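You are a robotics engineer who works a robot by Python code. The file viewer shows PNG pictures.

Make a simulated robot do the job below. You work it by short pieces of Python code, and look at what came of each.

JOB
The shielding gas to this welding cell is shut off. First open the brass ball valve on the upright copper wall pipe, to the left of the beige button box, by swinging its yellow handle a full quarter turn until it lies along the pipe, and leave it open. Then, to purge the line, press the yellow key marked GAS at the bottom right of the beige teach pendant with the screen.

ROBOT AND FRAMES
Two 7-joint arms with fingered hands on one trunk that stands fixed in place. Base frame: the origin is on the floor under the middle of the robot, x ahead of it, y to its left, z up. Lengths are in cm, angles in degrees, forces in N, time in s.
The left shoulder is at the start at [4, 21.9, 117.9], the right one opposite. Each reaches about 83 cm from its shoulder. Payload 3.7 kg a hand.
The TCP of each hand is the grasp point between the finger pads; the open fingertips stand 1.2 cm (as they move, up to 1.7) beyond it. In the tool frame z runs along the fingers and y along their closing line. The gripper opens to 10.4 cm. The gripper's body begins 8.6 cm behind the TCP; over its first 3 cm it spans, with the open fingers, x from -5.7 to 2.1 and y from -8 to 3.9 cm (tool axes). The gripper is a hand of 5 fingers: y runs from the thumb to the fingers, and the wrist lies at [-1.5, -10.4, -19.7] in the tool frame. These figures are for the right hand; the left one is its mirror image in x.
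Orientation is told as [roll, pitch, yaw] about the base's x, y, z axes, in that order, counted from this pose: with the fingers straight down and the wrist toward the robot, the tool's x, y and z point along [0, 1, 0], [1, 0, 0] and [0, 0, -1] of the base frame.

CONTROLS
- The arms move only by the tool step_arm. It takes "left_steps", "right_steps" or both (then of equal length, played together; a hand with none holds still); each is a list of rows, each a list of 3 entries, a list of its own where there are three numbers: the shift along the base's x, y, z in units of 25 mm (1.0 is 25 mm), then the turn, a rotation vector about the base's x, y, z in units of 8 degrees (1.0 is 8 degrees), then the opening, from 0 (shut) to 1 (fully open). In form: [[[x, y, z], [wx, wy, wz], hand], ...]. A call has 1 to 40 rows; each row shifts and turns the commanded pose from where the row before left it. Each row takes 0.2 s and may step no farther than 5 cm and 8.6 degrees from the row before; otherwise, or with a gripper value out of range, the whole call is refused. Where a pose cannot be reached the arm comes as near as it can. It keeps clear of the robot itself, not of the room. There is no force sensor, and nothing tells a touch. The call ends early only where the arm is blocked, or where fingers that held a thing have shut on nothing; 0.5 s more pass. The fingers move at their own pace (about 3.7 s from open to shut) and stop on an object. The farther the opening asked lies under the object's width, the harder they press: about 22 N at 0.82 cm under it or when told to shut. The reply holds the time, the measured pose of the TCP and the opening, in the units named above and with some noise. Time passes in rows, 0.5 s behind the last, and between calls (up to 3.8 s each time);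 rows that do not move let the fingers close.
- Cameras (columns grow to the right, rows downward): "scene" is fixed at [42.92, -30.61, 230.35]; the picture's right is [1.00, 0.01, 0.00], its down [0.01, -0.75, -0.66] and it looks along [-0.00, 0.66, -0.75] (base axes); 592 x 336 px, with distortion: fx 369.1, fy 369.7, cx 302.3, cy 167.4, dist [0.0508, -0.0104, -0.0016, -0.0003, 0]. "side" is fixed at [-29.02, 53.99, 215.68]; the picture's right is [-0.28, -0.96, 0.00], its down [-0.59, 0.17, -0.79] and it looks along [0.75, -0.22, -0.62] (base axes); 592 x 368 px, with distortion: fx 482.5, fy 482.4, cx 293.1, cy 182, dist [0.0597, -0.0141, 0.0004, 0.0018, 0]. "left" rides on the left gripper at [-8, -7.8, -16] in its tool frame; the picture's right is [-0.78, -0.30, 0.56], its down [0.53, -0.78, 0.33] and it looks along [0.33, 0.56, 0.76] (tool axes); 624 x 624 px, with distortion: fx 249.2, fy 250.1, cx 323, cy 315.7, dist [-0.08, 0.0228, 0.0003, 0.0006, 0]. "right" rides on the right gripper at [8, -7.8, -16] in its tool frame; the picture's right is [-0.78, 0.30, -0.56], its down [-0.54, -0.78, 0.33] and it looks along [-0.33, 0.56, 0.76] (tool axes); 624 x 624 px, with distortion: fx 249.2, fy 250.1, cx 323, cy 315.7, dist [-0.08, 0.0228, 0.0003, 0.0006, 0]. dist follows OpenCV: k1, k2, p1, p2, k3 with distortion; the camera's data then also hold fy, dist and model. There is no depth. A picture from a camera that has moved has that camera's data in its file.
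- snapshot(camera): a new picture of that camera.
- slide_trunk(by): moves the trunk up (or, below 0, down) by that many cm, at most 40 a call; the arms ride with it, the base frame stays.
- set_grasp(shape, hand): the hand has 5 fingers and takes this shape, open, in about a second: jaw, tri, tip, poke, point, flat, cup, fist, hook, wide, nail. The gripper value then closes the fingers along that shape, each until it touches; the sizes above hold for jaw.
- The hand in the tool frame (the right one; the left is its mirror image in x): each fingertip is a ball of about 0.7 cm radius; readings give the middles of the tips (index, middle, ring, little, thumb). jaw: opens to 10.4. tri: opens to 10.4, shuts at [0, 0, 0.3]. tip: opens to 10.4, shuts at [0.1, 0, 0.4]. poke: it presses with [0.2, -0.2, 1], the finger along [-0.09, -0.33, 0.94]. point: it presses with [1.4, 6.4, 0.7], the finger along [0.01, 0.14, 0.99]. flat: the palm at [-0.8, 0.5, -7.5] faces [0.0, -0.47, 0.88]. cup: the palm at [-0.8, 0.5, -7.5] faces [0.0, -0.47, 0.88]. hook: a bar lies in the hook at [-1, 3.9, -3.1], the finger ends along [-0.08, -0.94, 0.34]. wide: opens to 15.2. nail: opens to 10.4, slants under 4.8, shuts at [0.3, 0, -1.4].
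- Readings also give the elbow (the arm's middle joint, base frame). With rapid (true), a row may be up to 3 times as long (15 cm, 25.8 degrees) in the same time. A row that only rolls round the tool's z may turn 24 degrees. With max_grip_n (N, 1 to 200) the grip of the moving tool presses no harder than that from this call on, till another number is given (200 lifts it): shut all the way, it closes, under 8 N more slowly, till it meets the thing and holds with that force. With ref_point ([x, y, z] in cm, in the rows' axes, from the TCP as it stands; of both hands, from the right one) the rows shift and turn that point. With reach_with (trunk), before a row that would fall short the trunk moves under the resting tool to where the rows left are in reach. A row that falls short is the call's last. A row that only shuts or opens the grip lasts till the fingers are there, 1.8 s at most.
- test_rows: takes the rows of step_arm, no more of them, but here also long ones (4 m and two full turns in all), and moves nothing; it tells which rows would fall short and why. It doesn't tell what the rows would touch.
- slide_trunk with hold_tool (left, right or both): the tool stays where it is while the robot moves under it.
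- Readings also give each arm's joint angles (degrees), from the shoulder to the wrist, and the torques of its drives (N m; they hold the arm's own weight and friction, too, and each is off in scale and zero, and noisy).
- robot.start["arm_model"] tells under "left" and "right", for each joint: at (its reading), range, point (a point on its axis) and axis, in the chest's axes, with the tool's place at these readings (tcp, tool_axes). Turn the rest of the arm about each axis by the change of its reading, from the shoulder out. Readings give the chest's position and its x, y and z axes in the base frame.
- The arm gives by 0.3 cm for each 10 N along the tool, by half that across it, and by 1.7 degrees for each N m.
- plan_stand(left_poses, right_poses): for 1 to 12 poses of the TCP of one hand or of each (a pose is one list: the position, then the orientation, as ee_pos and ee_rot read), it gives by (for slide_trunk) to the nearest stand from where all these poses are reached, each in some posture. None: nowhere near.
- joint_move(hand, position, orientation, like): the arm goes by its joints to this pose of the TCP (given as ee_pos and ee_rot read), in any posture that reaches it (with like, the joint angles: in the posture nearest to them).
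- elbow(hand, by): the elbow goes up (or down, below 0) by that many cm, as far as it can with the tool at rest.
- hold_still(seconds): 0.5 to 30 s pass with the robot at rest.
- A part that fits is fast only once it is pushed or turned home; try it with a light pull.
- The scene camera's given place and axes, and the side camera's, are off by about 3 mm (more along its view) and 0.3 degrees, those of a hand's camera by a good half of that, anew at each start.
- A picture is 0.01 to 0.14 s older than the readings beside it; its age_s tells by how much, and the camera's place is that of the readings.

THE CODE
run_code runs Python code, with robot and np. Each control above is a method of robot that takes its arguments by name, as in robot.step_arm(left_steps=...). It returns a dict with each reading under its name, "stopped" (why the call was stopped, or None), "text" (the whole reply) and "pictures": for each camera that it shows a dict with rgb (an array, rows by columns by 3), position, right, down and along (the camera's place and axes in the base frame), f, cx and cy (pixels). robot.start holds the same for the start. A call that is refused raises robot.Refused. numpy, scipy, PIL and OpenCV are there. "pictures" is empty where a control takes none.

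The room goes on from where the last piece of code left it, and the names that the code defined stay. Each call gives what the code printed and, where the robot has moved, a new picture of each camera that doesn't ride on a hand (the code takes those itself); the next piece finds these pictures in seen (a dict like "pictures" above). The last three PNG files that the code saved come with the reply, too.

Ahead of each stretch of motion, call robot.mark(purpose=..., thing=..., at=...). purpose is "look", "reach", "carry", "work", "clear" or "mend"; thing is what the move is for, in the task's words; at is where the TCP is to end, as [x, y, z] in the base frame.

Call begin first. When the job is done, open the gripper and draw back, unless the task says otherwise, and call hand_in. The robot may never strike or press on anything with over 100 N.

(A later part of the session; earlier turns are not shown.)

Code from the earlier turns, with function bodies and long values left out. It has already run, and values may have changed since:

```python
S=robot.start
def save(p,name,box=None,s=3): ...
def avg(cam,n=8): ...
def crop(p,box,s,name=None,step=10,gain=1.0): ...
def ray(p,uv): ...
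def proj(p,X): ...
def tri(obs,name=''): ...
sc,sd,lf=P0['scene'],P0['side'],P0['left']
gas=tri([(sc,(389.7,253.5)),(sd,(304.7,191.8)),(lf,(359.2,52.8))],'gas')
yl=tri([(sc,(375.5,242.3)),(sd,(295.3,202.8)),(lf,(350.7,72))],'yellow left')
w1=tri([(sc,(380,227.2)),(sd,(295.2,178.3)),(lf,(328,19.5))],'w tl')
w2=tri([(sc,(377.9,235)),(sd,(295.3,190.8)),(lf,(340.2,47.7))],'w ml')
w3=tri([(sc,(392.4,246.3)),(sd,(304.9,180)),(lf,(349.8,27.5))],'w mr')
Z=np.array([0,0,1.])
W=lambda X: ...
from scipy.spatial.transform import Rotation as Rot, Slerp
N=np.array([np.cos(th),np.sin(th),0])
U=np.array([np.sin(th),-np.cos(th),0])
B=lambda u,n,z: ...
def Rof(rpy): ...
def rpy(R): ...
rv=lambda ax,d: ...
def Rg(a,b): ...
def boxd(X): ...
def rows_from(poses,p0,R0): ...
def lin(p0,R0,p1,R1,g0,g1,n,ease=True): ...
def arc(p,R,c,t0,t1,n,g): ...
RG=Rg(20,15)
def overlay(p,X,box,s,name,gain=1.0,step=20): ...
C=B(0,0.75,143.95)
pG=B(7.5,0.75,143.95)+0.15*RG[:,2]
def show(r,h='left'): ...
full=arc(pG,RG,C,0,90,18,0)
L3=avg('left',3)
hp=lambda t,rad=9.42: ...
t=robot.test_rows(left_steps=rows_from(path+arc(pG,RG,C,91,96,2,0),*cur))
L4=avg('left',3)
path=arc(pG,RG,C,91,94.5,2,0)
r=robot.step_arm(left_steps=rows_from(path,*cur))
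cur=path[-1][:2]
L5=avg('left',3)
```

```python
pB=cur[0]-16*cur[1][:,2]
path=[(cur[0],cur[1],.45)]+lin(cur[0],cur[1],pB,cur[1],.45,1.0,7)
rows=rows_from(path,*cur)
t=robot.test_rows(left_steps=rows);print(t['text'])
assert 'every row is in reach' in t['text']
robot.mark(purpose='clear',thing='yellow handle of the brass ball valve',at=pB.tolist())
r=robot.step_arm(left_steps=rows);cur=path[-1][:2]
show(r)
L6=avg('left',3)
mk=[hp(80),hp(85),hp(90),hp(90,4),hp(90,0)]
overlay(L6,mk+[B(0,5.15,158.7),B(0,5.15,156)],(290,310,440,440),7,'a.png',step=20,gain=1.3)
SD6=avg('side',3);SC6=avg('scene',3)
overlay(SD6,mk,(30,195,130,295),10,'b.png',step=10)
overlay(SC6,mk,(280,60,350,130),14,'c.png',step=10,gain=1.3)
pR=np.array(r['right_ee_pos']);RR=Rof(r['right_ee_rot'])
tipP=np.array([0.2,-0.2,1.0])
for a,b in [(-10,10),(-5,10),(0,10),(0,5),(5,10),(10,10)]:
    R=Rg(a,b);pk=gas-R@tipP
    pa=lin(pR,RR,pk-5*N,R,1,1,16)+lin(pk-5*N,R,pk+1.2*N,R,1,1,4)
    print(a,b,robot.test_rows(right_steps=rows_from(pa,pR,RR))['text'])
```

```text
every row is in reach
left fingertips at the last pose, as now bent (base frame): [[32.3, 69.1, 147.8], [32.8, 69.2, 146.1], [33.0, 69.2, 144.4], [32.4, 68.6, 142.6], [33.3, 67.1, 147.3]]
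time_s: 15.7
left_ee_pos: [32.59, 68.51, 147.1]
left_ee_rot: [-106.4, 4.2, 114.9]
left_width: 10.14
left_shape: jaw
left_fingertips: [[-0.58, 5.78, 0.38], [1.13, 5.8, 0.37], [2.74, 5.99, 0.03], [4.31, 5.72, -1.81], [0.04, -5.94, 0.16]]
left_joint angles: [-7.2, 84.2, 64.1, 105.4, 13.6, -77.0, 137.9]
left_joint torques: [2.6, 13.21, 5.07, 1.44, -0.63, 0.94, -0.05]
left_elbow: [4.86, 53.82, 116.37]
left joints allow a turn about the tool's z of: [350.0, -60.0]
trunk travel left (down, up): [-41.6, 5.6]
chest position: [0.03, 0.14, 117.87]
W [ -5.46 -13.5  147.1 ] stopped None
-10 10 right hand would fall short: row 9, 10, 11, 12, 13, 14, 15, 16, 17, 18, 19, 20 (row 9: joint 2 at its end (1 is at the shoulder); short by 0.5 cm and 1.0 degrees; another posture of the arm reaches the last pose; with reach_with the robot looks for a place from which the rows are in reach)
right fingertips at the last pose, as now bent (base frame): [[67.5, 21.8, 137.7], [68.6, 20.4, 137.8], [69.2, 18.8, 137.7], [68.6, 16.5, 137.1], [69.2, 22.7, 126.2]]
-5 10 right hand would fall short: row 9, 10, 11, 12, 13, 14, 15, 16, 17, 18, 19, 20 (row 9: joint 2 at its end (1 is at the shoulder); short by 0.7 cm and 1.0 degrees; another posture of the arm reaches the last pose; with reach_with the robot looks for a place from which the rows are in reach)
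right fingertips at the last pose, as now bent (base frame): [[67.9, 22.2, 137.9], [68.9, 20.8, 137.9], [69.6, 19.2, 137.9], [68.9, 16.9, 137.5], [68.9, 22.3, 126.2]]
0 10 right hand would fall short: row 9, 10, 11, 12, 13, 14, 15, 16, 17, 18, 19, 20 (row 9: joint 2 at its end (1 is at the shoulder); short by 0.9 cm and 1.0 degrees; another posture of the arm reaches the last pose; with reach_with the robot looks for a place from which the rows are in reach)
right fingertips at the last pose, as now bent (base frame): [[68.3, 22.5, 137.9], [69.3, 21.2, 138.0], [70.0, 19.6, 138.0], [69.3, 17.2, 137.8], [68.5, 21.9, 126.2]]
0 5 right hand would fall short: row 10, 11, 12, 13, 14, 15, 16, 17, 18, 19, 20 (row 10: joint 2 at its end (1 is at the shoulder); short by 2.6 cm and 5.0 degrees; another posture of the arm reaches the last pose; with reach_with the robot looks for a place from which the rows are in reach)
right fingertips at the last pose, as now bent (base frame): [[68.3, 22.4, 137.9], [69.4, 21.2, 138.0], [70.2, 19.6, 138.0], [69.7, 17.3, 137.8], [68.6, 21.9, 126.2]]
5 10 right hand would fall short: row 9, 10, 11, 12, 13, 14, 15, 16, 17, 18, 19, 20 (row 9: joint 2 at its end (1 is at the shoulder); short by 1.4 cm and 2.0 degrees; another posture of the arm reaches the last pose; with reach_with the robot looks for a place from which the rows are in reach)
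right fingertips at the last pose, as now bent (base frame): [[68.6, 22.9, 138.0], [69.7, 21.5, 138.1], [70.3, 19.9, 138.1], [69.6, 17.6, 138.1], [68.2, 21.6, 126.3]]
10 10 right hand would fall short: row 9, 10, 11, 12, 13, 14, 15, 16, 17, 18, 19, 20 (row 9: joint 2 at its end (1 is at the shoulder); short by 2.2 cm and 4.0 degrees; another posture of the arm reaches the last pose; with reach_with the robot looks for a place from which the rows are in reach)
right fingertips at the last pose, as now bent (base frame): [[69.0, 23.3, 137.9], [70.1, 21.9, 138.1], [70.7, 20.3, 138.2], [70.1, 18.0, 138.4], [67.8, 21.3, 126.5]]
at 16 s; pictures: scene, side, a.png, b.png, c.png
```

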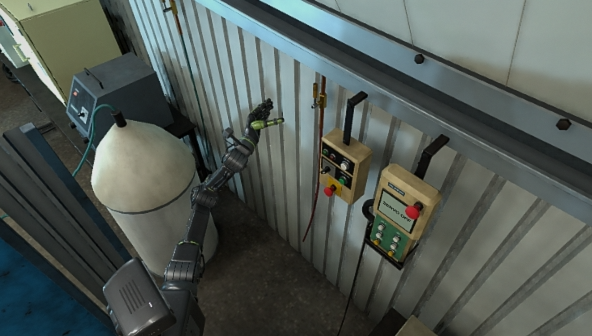

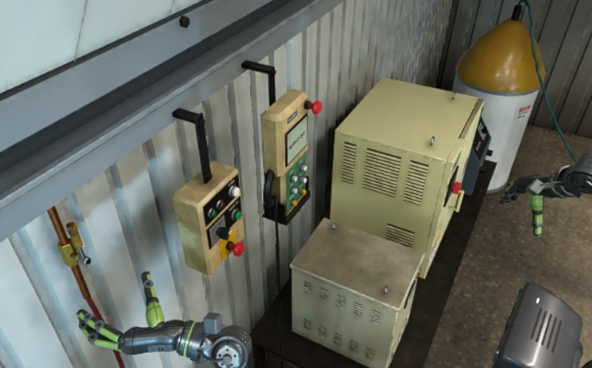

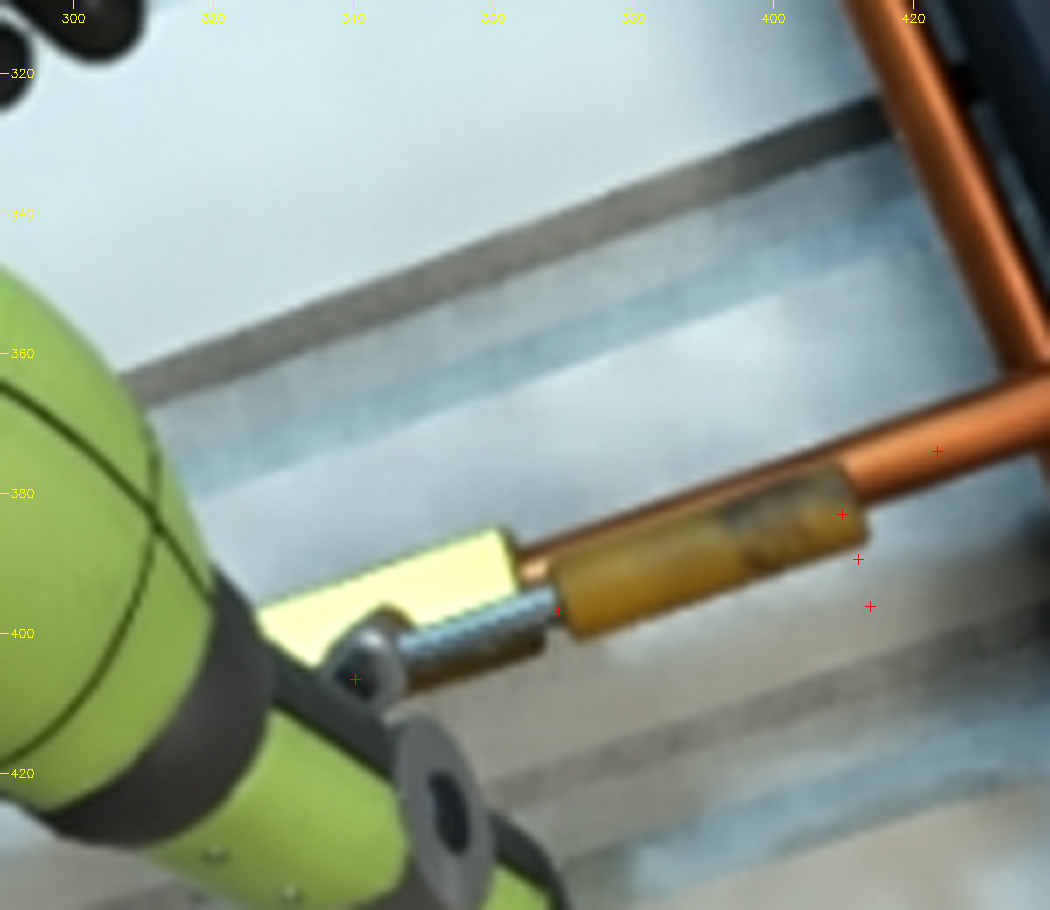

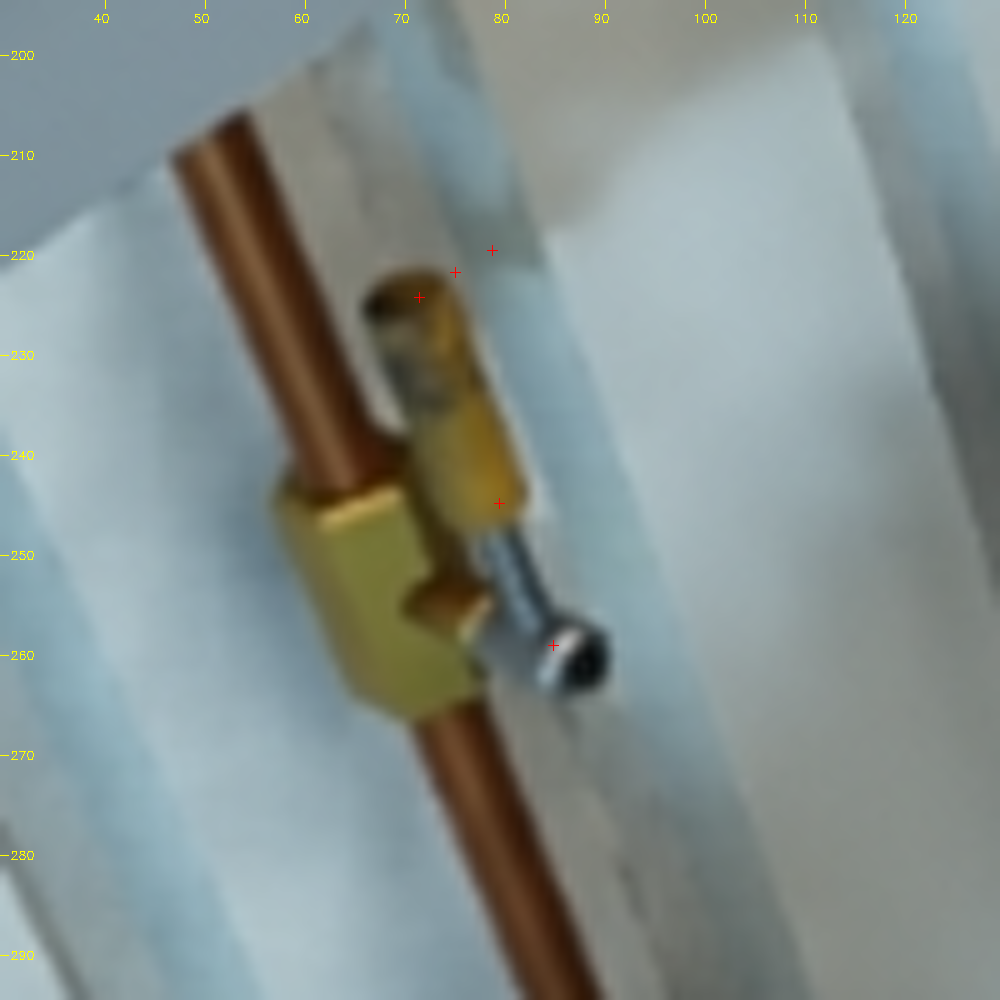

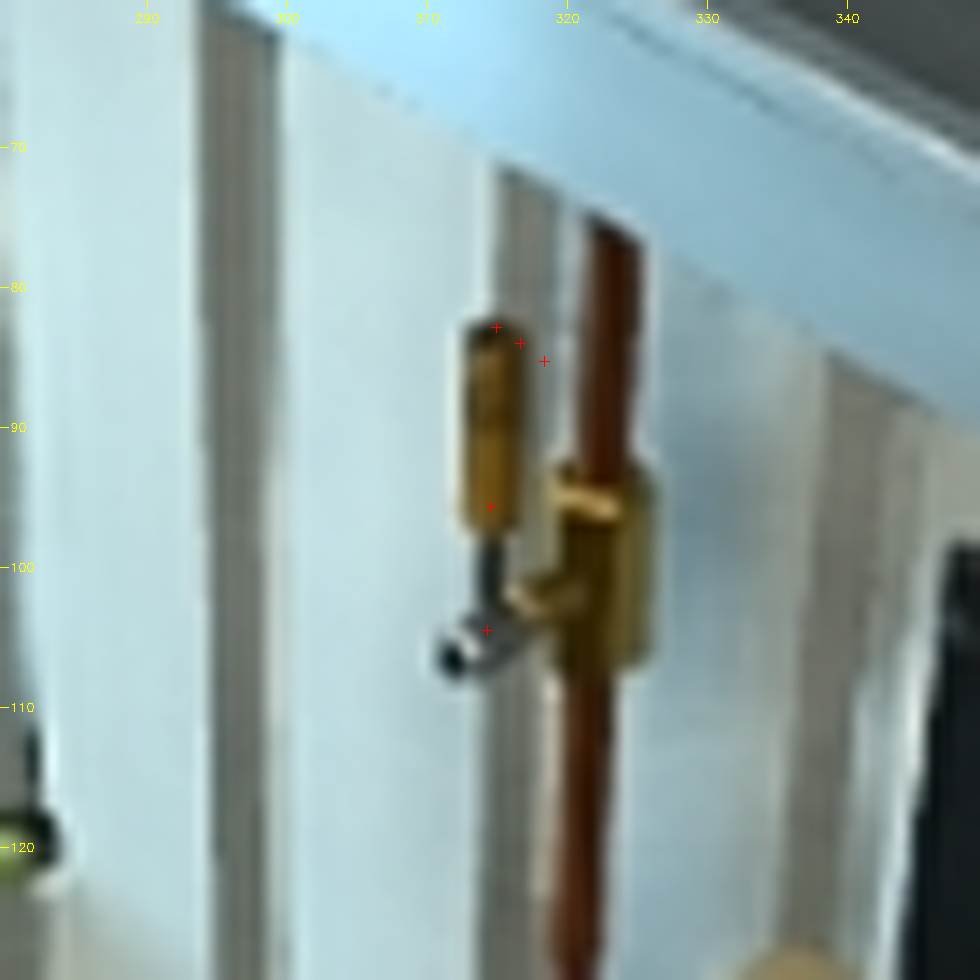

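```python
from scipy.optimize import least_squares
AM=S['arm_model'];chest=np.array(r['chest position'])
def fk(h,q):
    m=AM[h];R=np.eye(3);t=np.zeros(3);P=[]
    for i in range(7):
        p=np.array(m['point'][i]);P.append(R@p+t+chest)
        Q=rv(np.array(m['axis'][i])/np.linalg.norm(m['axis'][i]),q[i]-m['at'][i])
        t=t+R@(p-Q@p);R=R@Q
    return R@np.array(m['tcp'])+t+chest,R@np.array(m['tool_axes']).T,P
qL=np.array(r['left_joint angles']);qR=np.array(r['right_joint angles'])
print(fk('left',qL)[0],r['left_ee_pos'],fk('right',qR)[0])
def ik(h,p,R,q0,w=.002):
    lo,hi=np.array(AM[h]['range']).T
    def f(q):
        a,b,_=fk(h,q);return np.r_[a-p,Rot.from_matrix(b@R.T).as_rotvec()*30,w*(q-q0)]
    s=least_squares(f,np.clip(q0,lo+3.1,hi-3.1),bounds=(lo+3,hi-3));return s.x,np.linalg.norm(s.fun[:6])
R=Rg(0,10);pk=gas-R@tipP
for q0 in [qR,np.array([90,0,0,40,90,0,0.]),np.array([80,-10,0,40,0,0,0.]),np.array([100,-10,-60,40,90,-30,0.])]:
    q,e=ik('right',pk+N,R,q0);print(q,e,fk('right',q)[2][3])
print('left')
tipL=np.array([-0.2,-0.2,1.0])
def bez(P,R0,R1,g0,g1,n):
    P=[np.array(p,float) for p in P]
    def b(t):
        Q=P
        while len(Q)>1: Q=[Q[i]*(1-t)+Q[i+1]*t for i in range(len(Q)-1)]
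        return Q[0]
    ts=np.linspace(0,1,200);X=np.array([b(t) for t in ts]);s=np.r_[0,np.cumsum(np.linalg.norm(np.diff(X,axis=0),axis=1))];s/=s[-1]
    sl=Slerp([0,1],Rot.from_matrix([R0,R1]));out=[]
    for i in range(1,n+1):
        t=i/n;e=min(1,0.5*t+0.5*(3*t*t-2*t**3))
        out.append((b(np.interp(e,s,ts)),sl(e).as_matrix(),g0+(g1-g0)*t))
    return out
for a,b,roll in [(0,0,0),(0,10,0),(0,15,0),(0,0,45),(0,0,90),(10,0,90),(10,10,60),(10,10,30)]:
    R=rv(-N,roll)@Rg(a,b);pk=gas-R@tipL
    pa=bez([cur[0],B(-3,-36,143),B(40,-36,133),pk-5*N],cur[1],R,1,1,20)+lin(pk-5*N,R,pk+1.2*N,R,1,1,4)
    print(a,b,roll,robot.test_rows(left_steps=rows_from(pa,*cur))['text'].split('\n')[0])
    q=qL
    for p_,R_,g in pa: q,e=ik('left',p_,R_,q)
    print('   ',q,e,fk('left',q)[2][3])
```

```text
[ 32.8   68.14 147.2 ] [32.59, 68.51, 147.1] [ 38.49 -21.97 137.66]
[-63.   144.    72.86 104.52 141.28  37.23 -38.48] 23.672008131039437 [ 28.26 -39.   129.51]
[ 75.38 -20.   -40.34  43.95  68.31  17.59 -36.69] 0.0011238670368226146 [ 32.9   -9.8  111.97]
[ 75.38 -20.   -40.33  43.95  68.24  17.58 -36.63] 0.005933152647418176 [ 32.9   -9.8  111.96]
[ 78.26 -17.27 -49.45  43.95  81.27  21.61 -39.94] 0.0017309200515714235 [ 33.59 -11.   113.1 ]
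left
0 0 0 left hand would fall short: row 8, 9, 11, 12, 13, 14, 15, 16, 17, 18 (row 8: joint 4, 6 at its end (1 is at the shoulder); short by 1.9 cm and 3.0 degrees; another posture of the arm reaches the last pose; with reach_with the robot looks for a place from which the rows are in reach)
    [-63.   144.    62.78  97.48 -14.56 -95.41  96.31] 8.202102558155678 [ 28.34  39.14 129.26]
0 10 0 left hand would fall short: row 8, 9, 10, 14, 15, 17 (row 8: joint 4 at its end (1 is at the shoulder); short by 3.8 cm and 5.0 degrees; another posture of the arm reaches the last pose; with reach_with the robot looks for a place from which the rows are in reach)
    [-63.   144.    61.71  96.94 -15.86 -90.5  102.72] 5.372865193266927 [ 28.35  39.15 129.22]
0 15 0 left hand would fall short: row 8, 9, 10, 11 (row 8: joint 4 at its end (1 is at the shoulder); short by 4.4 cm and 6.0 degrees; another posture of the arm reaches the last pose; with reach_with the robot looks for a place from which the rows are in reach)
    [-63.   144.    60.96  96.46 -16.89 -87.93 106.25] 3.9974635660991087 [ 28.35  39.16 129.2 ]
0 0 45 every row is in reach
    [ -63.    144.     66.08   97.25   -3.3  -112.    134.66] 14.293996857011754 [ 28.32  39.1  129.36]
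0 0 90 left hand would fall short: row 23, 24 (row 23: joint 2 at its end (1 is at the shoulder); short by 2.2 cm and 1.0 degrees; no clear posture reaches the last pose from here; it does with the tool turned by [0.0, 0.0, -30.0] degrees about the base axes; with reach_with the robot looks for a place from which the rows are in reach)
    [ -63.    144.     77.     90.79   18.5  -112.    169.  ] 18.34834007281799 [ 28.22  39.   129.72]
10 0 90 every row is in reach
    [ -63.    144.     78.81   94.03   19.67 -112.    169.  ] 15.007974099285 [ 28.2   38.99 129.78]
10 10 60 every row is in reach
    [ -63.    144.     66.85   97.69    2.18 -108.57  155.66] 11.812415066756603 [ 28.32  39.09 129.39]
10 10 30 left hand would fall short: row 9 (row 9: joint 4 at its end (1 is at the shoulder); short by 3.3 cm and 3.0 degrees; another posture of the arm reaches the last pose; with reach_with the robot looks for a place from which the rows are in reach)
    [ -63.    144.     65.71   97.66   -5.1  -100.27  127.72] 8.354253490175456 [ 28.33  39.1  129.35]
at 16 s; pictures: scene, side
```

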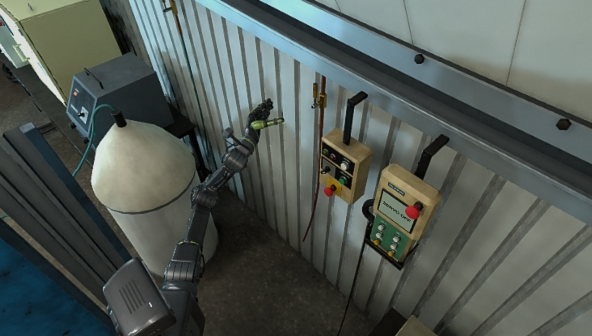

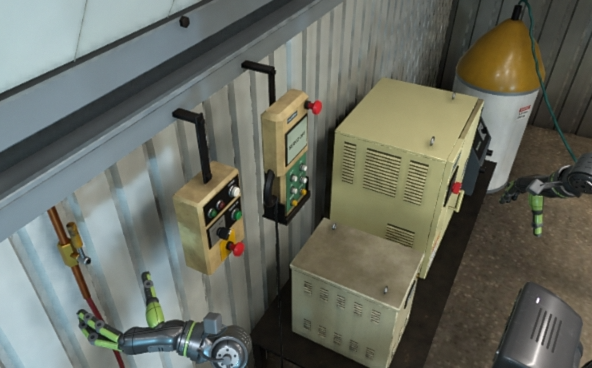

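```python
tipL=np.array([-1.4,6.4,0.7])
obs={'box':([17.7,-17.8,129.3],[32.5,-7.8,150.8]),'estop':([23.3,-19,131.3],[27,-15,135]),'pend':([41,-21.2,127],[58,-13,161]),'pestop':([53,-23.7,155.5],[57,-19,159.6]),'beam':([-100,-5.8,165],[100,10,180])}
def clr(X):
    w=W(X);return min((round(float(np.linalg.norm(np.maximum(0,np.maximum(np.array(lo)-w,w-np.array(hi))))),1),k) for k,(lo,hi) in obs.items())
def mkpath(a,b,roll,yawmid,n=20):
    R=rv(-N,roll)@Rg(a,b)
    t0=cur[0]+cur[1]@tipL
    pa=bez([t0,B(0,-25,148),B(36,-32,138),gas-5*N],cur[1],R,1,1,n)
    out=[]
    for i,(p,R_,g) in enumerate(pa):
        R2=rv(Z,-yawmid*np.sin(np.pi*(i+1)/n))@R_
        out.append((p-R2@tipL,R2,g))
    return out
for a,b,roll,ym in [(15,15,0,0),(15,15,0,15),(15,15,0,25),(18,12,20,15),(18,12,20,25),(20,10,40,20)]:
    pa=mkpath(a,b,roll,ym);p1,R1,_=pa[-1]
    pb=pa+lin(p1,R1,p1+6.2*N,R1,1,1,4)
    rows=rows_from(pb,*cur)
    print(a,b,roll,ym,robot.test_rows(left_steps=rows)['text'].split('\n')[0],max(np.linalg.norm(r[0])*2.5 for r in rows),max(np.linalg.norm(r[1])*8 for r in rows))
    print('   tip',min(clr(p+R@tipL) for p,R,g in pa[:-2]),'cam',min(clr(p+R@[-8,-7.8,-16]) for p,R,g in pb),'fist',min(clr(p+R@[5,3,-1.2]) for p,R,g in pa),'wristdist',min(np.linalg.norm(p+R@[1.5,-10.4,-19.7]-[4,21.9,117.9]) for p,R,g in pa))
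    q,e=ik('left',pb[-1][0],R1,np.array([30,40,30,100,0,-60,90.]));print('   ',q,e,fk('left',q)[2][3])
```

```text
15 15 0 0 every row is in reach 4.042347901645101 5.900723553436005
   tip (6.1, 'pend') cam (20.2, 'pend') fist (6.1, 'pend') wristdist 24.691101020671926
    [ 54.65  11.   -30.15  94.74 -53.58 -65.45  54.63] 0.0009375587124854292 [ 30.67  27.02 101.22]
15 15 0 15 left hand would fall short: row 10, 20 (row 10: joint 4 at its end (1 is at the shoulder); short by 3.9 cm and 6.0 degrees; another posture of the arm reaches the last pose; with reach_with the robot looks for a place from which the rows are in reach) 4.028361686028647 5.911649637416737
   tip (6.1, 'pend') cam (20.2, 'pend') fist (6.1, 'pend') wristdist 22.305137325485386
    [ 54.65  11.   -30.15  94.74 -53.58 -65.45  54.63] 0.0009375587124854292 [ 30.67  27.02 101.22]
15 15 0 25 left hand would fall short: row 10, 11 (row 10: joint 4 at its end (1 is at the shoulder); short by 3.6 cm and 5.0 degrees; another posture of the arm reaches the last pose; with reach_with the robot looks for a place from which the rows are in reach) 4.037780366204401 5.945427544785241
   tip (6.1, 'pend') cam (20.2, 'pend') fist (6.1, 'pend') wristdist 22.128734723898294
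    [ 54.65  11.   -30.15  94.74 -53.58 -65.45  54.63] 0.0009375887618072929 [ 30.67  27.02 101.22]
18 12 20 15 every row is in reach 4.169481487239676 4.724176904944994
   tip (6.1, 'pend') cam (20.1, 'pend') fist (6.6, 'pend') wristdist 23.04664271884316
    [ 57.49   3.66 -31.08  84.19 -65.68 -71.79  78.21] 0.0012103107703561435 [ 31.78  22.95 102.32]
18 12 20 25 left hand would fall short: row 10, 11 (row 10: joint 4 at its end (1 is at the shoulder); short by 3.1 cm and 4.0 degrees; another posture of the arm reaches the last pose; with reach_with the robot looks for a place from which the rows are in reach) 4.175738004016001 4.986750951363671
   tip (6.1, 'pend') cam (20.1, 'pend') fist (6.6, 'pend') wristdist 22.189377036793314
    [ 57.49   3.66 -31.08  84.19 -65.68 -71.79  78.21] 0.0012103090749214945 [ 31.78  22.95 102.32]
20 10 40 20 every row is in reach 4.28261256747851 3.8136722512089074
   tip (6.1, 'pend') cam (20.3, 'pend') fist (7.1, 'pend') wristdist 23.232926076052713
    [ 62.46  -1.99 -31.79  72.85 -70.61 -78.98 100.92] 0.0015722541202985592 [ 32.98  19.8  104.79]
at 16 s; pictures: scene, side
```

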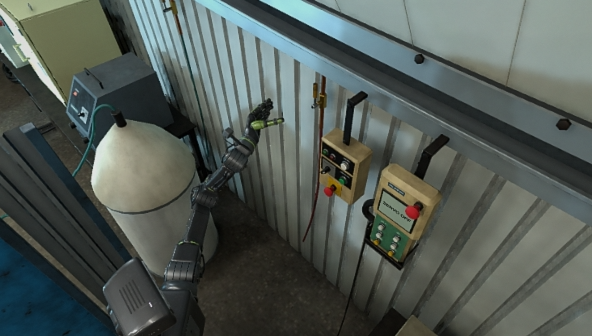

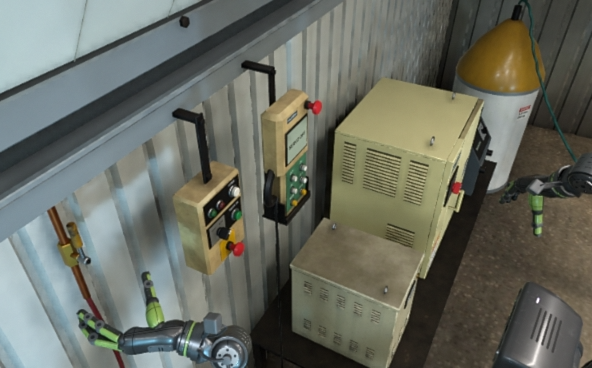

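```python
pa=mkpath(15,15,0,0)
robot.mark(purpose='reach',thing='yellow GAS key on the teach pendant',at=pa[-1][0].tolist())
r=robot.set_grasp(shape='point',hand='left');show(r)
print(cur[0],rpy(cur[1]))
p1,R1,_=pa[-1]
for g in (1,):
    print(robot.test_rows(left_steps=rows_from(pa+lin(p1,R1,p1+6.2*N,R1,1,1,4),*cur))['text'])
for p,R,g in pa: print(W(p+R@tipL),clr(p+R@tipL),clr(p+R@[0,-5,-3]),clr(p+R@[5,3,-1.2]))
L7=avg('left',2);crop(L7,(160,180,460,480),3,'a.png',step=20)
```

```text
time_s: 17.3
left_ee_pos: [32.63, 68.49, 147.09]
left_ee_rot: [-106.4, 4.1, 114.9]
left_width: 0.0
left_shape: point
left_fingertips: [[-1.41, 6.86, -0.31], [1.05, -0.84, -5.49], [2.5, -0.99, -5.73], [3.67, -0.95, -6.21], [-1.66, 3.81, -2.5]]
left_joint angles: [-7.2, 84.3, 64.1, 105.4, 13.6, -77.0, 138.0]
left_joint torques: [2.49, 13.66, 5.12, 1.06, -0.57, 1.02, -0.12]
left_elbow: [4.86, 53.82, 116.37]
trunk travel left (down, up): [-41.6, 5.6]
chest position: [0.05, 0.14, 117.87]
W [ -5.42 -13.49 147.09] stopped None
[ 32.48  68.43 146.93] [-106.54    4.23  114.94]
every row is in reach
left fingertips at the last pose, as now bent (base frame): [[68.3, 22.2, 132.7], [61.3, 20.4, 126.5], [60.4, 21.6, 126.2], [59.3, 22.3, 126.3], [66.0, 20.5, 130.3]]
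[-10.14 -12.65 147.95] (18.4, 'beam') (18.2, 'box') (24.5, 'box')
[ -8.3  -14.33 147.81] (19.2, 'beam') (16.8, 'box') (23.0, 'box')
[ -5.99 -16.11 147.54] (20.3, 'beam') (15.2, 'box') (21.2, 'box')
[ -3.25 -17.88 147.12] (20.9, 'box') (13.7, 'box') (19.0, 'box')
[ -0.12 -19.59 146.56] (17.9, 'box') (12.4, 'box') (16.7, 'box')
[  3.34 -21.21 145.87] (14.8, 'box') (11.7, 'box') (14.4, 'box')
[  7.06 -22.69 145.06] (11.7, 'box') (11.9, 'box') (12.2, 'box')
[ 10.99 -24.02 144.15] (9.2, 'box') (12.8, 'box') (10.4, 'box')
[ 15.06 -25.19 143.15] (7.8, 'box') (12.8, 'estop') (9.4, 'box')
[ 19.22 -26.17 142.08] (8.4, 'box') (13.6, 'estop') (9.5, 'box')
[ 23.41 -26.98 140.96] (9.2, 'box') (14.4, 'estop') (9.5, 'estop')
[ 27.56 -27.59 139.81] (9.8, 'box') (15.6, 'estop') (9.6, 'estop')
[ 31.62 -28.   138.65] (10.2, 'box') (14.6, 'pend') (10.0, 'estop')
[ 35.54 -28.23 137.49] (8.9, 'pend') (13.7, 'pend') (10.9, 'estop')
[ 39.24 -28.26 136.36] (7.3, 'pend') (13.3, 'pend') (10.7, 'pend')
[ 42.68 -28.11 135.27] (6.9, 'pend') (13.2, 'pend') (8.9, 'pend')
[ 45.8  -27.79 134.26] (6.6, 'pend') (13.1, 'pend') (7.7, 'pend')
[ 48.54 -27.34 133.33] (6.1, 'pend') (12.9, 'pend') (7.2, 'pend')
[ 50.84 -26.81 132.53] (5.6, 'pend') (12.6, 'pend') (6.7, 'pend')
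[ 52.67 -26.25 131.87] (5.0, 'pend') (12.3, 'pend') (6.1, 'pend')
at 17 s; pictures: scene, side, a.png
```

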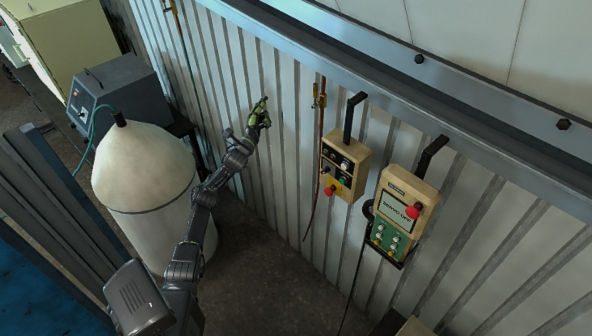

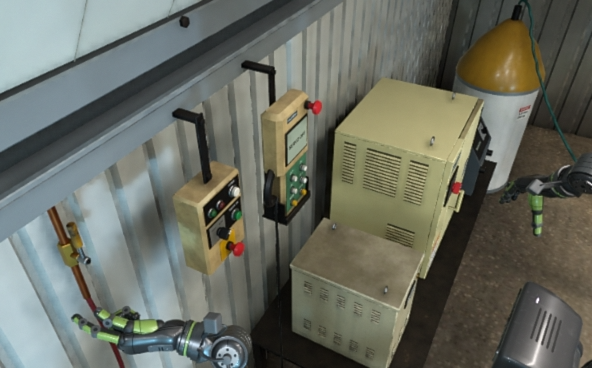

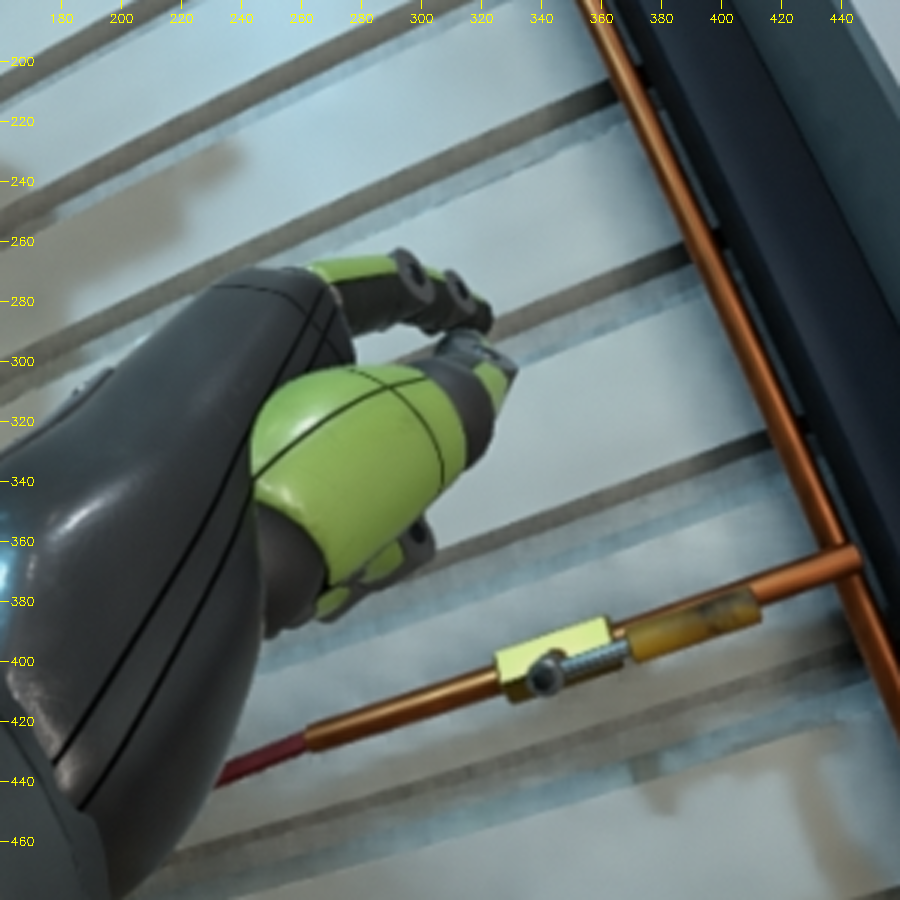

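```python
r=robot.step_arm(left_steps=rows_from(pa,*cur));cur=pa[-1][:2];show(r);print(W(cur[0]),rpy(cur[1]))
def ftips(r): return np.array(r['left_ee_pos'])+np.array(r['left_fingertips'])@Rof(r['left_ee_rot']).T
print([W(x) for x in ftips(r)],W(gas))
L8=avg('left',5)
overlay(L8,[gas,yl,w1,w2,w3,ftips(r)[0]],(0,0,624,624),1.6,'a.png',step=50)
overlay(L8,[gas,yl,w1,w2,w3,ftips(r)[0]],(270,220,410,360),8,'b.png',step=10,gain=1.3)
overlay(avg('side',3),[gas,yl,ftips(r)[0]],(260,140,380,260),8,'c.png',step=10,gain=1.3)
```

```text
time_s: 25.5
left_ee_pos: [62.32, 17.74, 125.84]
left_ee_rot: [-15.2, -74.9, 45.3]
left_width: 9.61
left_shape: point
left_fingertips: [[-1.37, 6.14, 0.02], [0.97, -0.73, -5.73], [2.56, -0.98, -6.2], [3.71, -1.06, -6.73], [-1.87, 3.11, -2.72]]
left_joint angles: [58.3, 13.1, -42.4, 102.2, -51.6, -80.5, 54.8]
left_joint torques: [10.02, 0.05, 5.46, 3.88, -0.71, 0.67, -0.05]
left_elbow: [31.28, 27.73, 102.79]
left joints allow a turn about the tool's z of: [280.0, -130.0]
trunk travel left (down, up): [-41.6, 5.6]
chest position: [0.2, -0.05, 117.81]
W [ 51.46 -28.38 125.84] stopped None
[ 51.14 -28.21 125.77] [-15. -75.  45.]
[array([ 52.78, -27.1 , 131.86]), array([ 49.05, -33.68, 126.51]), array([ 47.39, -33.78, 126.28]), array([ 46.15, -34.01, 126.26]), array([ 52.56, -30.57, 129.65])] [ 52.67 -21.25 131.87]
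at 26 s; pictures: scene, side, a.png, b.png, c.png
```

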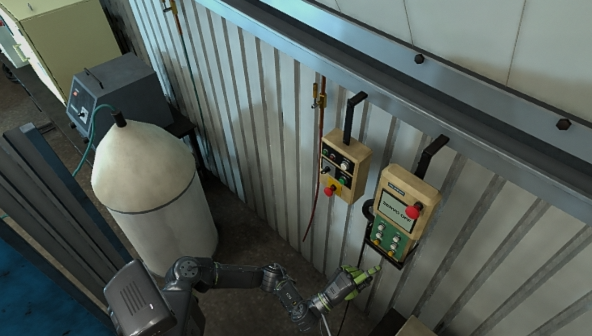

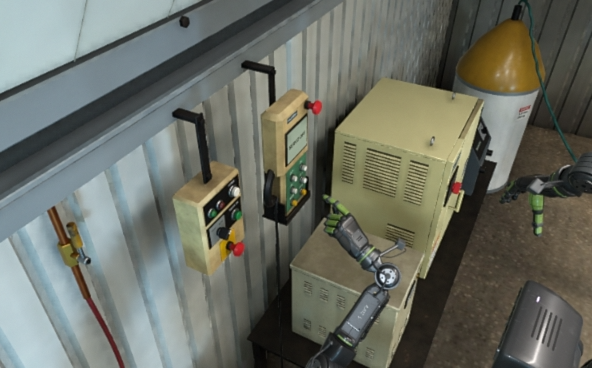

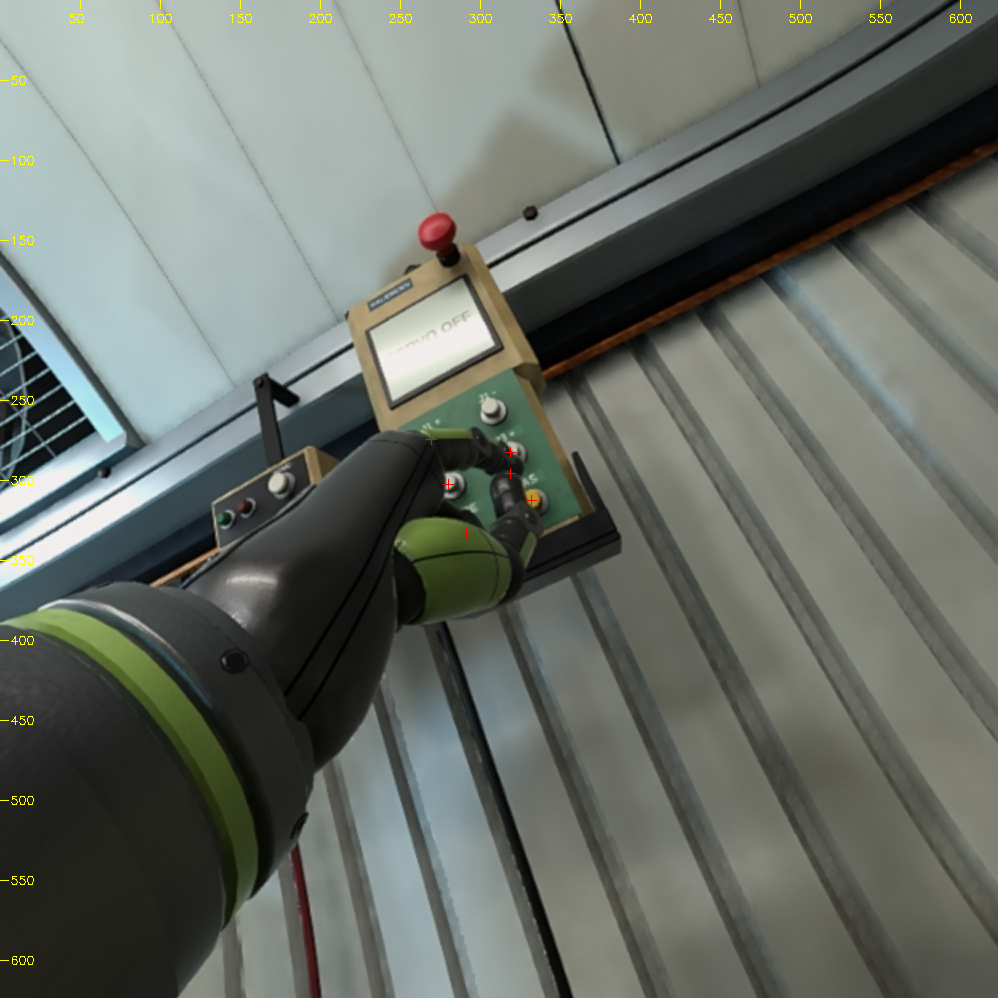

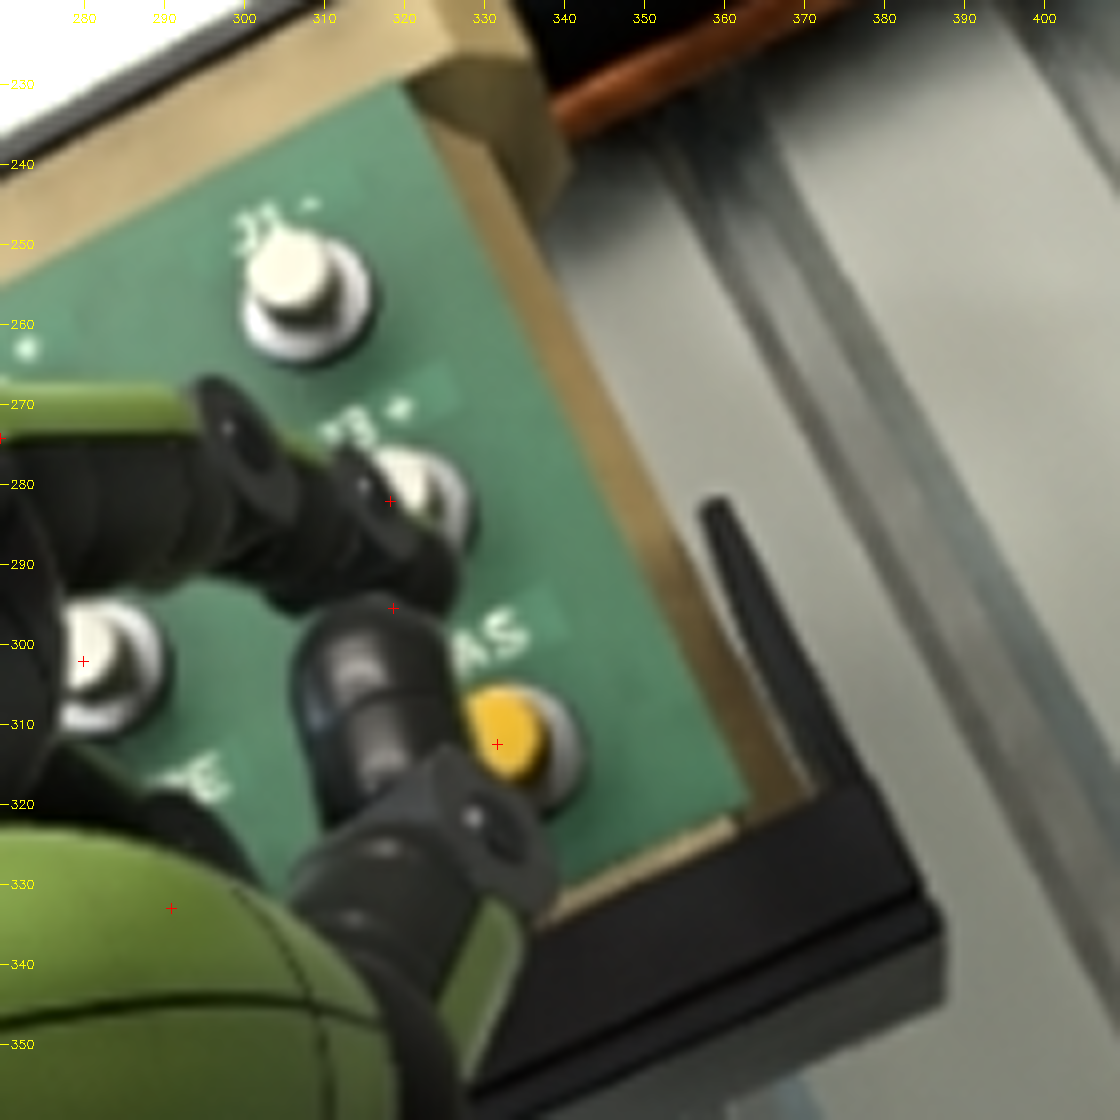

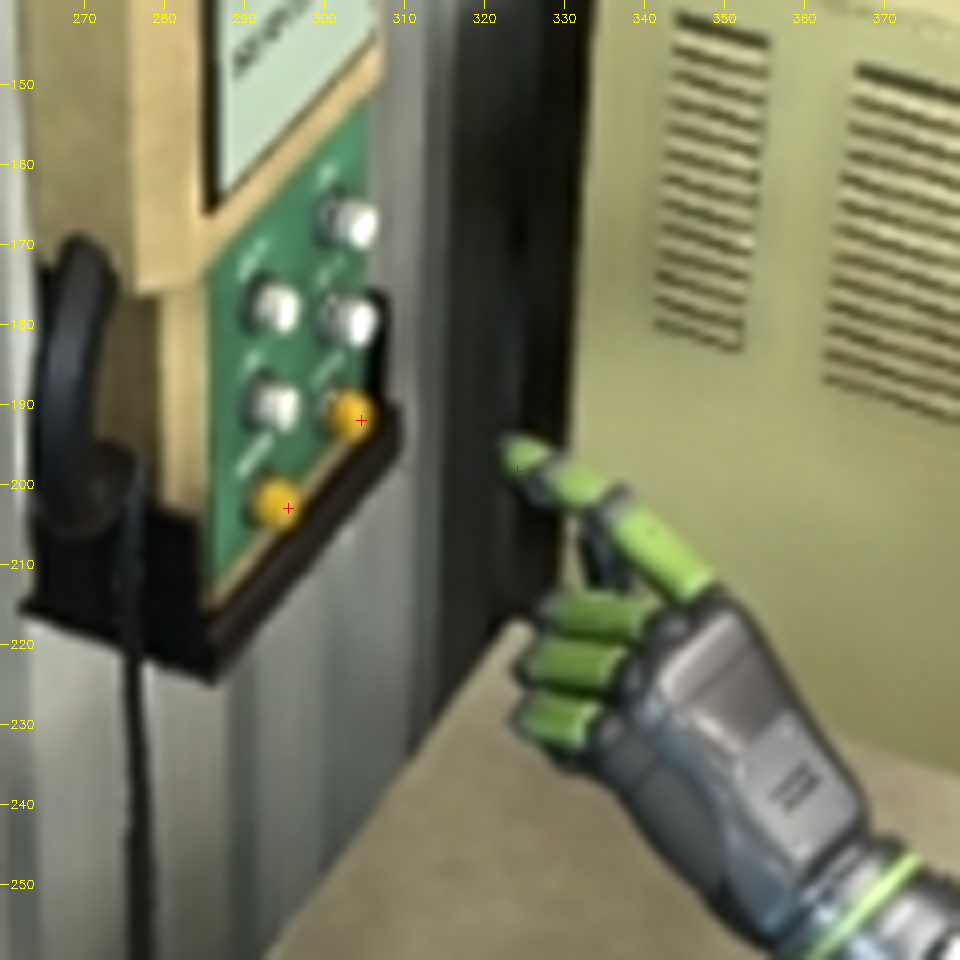

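```python
gas2=tri([(sc,(389.7,253.5)),(sd,(304.7,191.8)),(lf,(359.2,52.8)),(L8,(332.2,310.0)),(L8,(332.2,310.0))],'gas')
gas3=tri([(lf,(359.2,52.8)),(L8,(332.2,310.0))],'gas')
gc=tri([(sc,(398,260.3)),(lf,(362.3,60.3)),(L8,(363.2,320.5))],'green corner')
lip=tri([(lf,(369.3,54.8)),(L8,(376.5,316))],'lip top right')
lip2=tri([(lf,(373.3,65.3)),(L8,(387.5,335.5))],'lip bottom right')
print(W(gas2),W(gas3),W(gc),W(lip),W(lip2))
print(W(ftips(r)[0]))
```

```text
gas [ 68.24  21.85 131.98] [[0.4, -0.1], [0.3, -0.2], [0.1, -1.4], [-0.5, 1.3], [-0.5, 1.3]]
gas [ 68.3   21.87 131.96] [[-0.0, -1.2], [-0.1, 1.5]]
green corner [ 70.94  20.98 129.63] [[0.3, -0.3], [0.5, -1.5], [-0.6, 2.2]]
lip top right [ 71.45  19.29 129.27] [[-0.0, -1.3], [-0.1, 1.8]]
lip bottom right [ 71.69  19.27 127.02] [[-0.0, -0.4], [-0.0, 0.6]]
[ 52.74 -21.29 131.98] [ 52.77 -21.23 131.96] [ 55.27 -20.   129.63] [ 56.82 -20.83 129.27] [ 57.   -20.68 127.02]
[ 52.78 -27.1  131.86]
at 26 s; pictures: none, as the robot has not moved
```

```python
p0,R1=cur
off=-0.03*U+0.05*Z
ds=[1.0,2.3,3.5,4.4,4.9,5.25,5.55,5.8]
path=[(p0+d*N+off*min(1,d/3),R1,1) for d in ds]
robot.mark(purpose='work',thing='yellow GAS key on the teach pendant',at=path[-1][0].tolist())
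r=robot.step_arm(left_steps=rows_from(path,*cur));cur=path[-1][:2];show(r);print(W(cur[0]))
print([W(x) for x in ftips(r)])
L9=avg('left',4)
overlay(L9,[gas,ftips(r)[0]],(130,80,430,380),3.5,'a.png',step=20)
overlay(avg('scene',4),[gas,ftips(r)[0]],(345,160,445,290),8,'b.png',step=10,gain=1.4)
overlay(avg('side',4),[gas,ftips(r)[0]],(270,155,340,225),14,'c.png',step=10,gain=1.3)
```

```text
time_s: 27.6
left_ee_pos: [66.31, 21.88, 126.0]
left_ee_rot: [-15.4, -75.2, 45.3]
left_width: 0.0
left_shape: point
left_fingertips: [[-1.37, 6.14, 0.02], [0.97, -0.73, -5.73], [2.56, -0.98, -6.2], [3.71, -1.06, -6.73], [-1.87, 3.11, -2.72]]
left_joint angles: [59.3, 16.6, -38.8, 95.2, -48.9, -72.3, 59.4]
left_joint torques: [10.48, 1.84, 6.42, 2.91, -0.7, 0.32, 0.01]
left_elbow: [31.36, 29.81, 103.53]
left joints allow a turn about the tool's z of: [270.0, -140.0]
trunk travel left (down, up): [-41.6, 5.6]
chest position: [0.16, -0.09, 117.94]
W [ 51.36 -22.63 126.  ] stopped None
[ 51.11 -22.41 125.82]
[array([ 52.68, -21.39, 132.02]), array([ 48.93, -27.92, 126.64]), array([ 47.27, -28.02, 126.41]), array([ 46.02, -28.25, 126.38]), array([ 52.45, -24.85, 129.8 ])]
at 28 s; pictures: scene, side, a.png, b.png, c.png
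```

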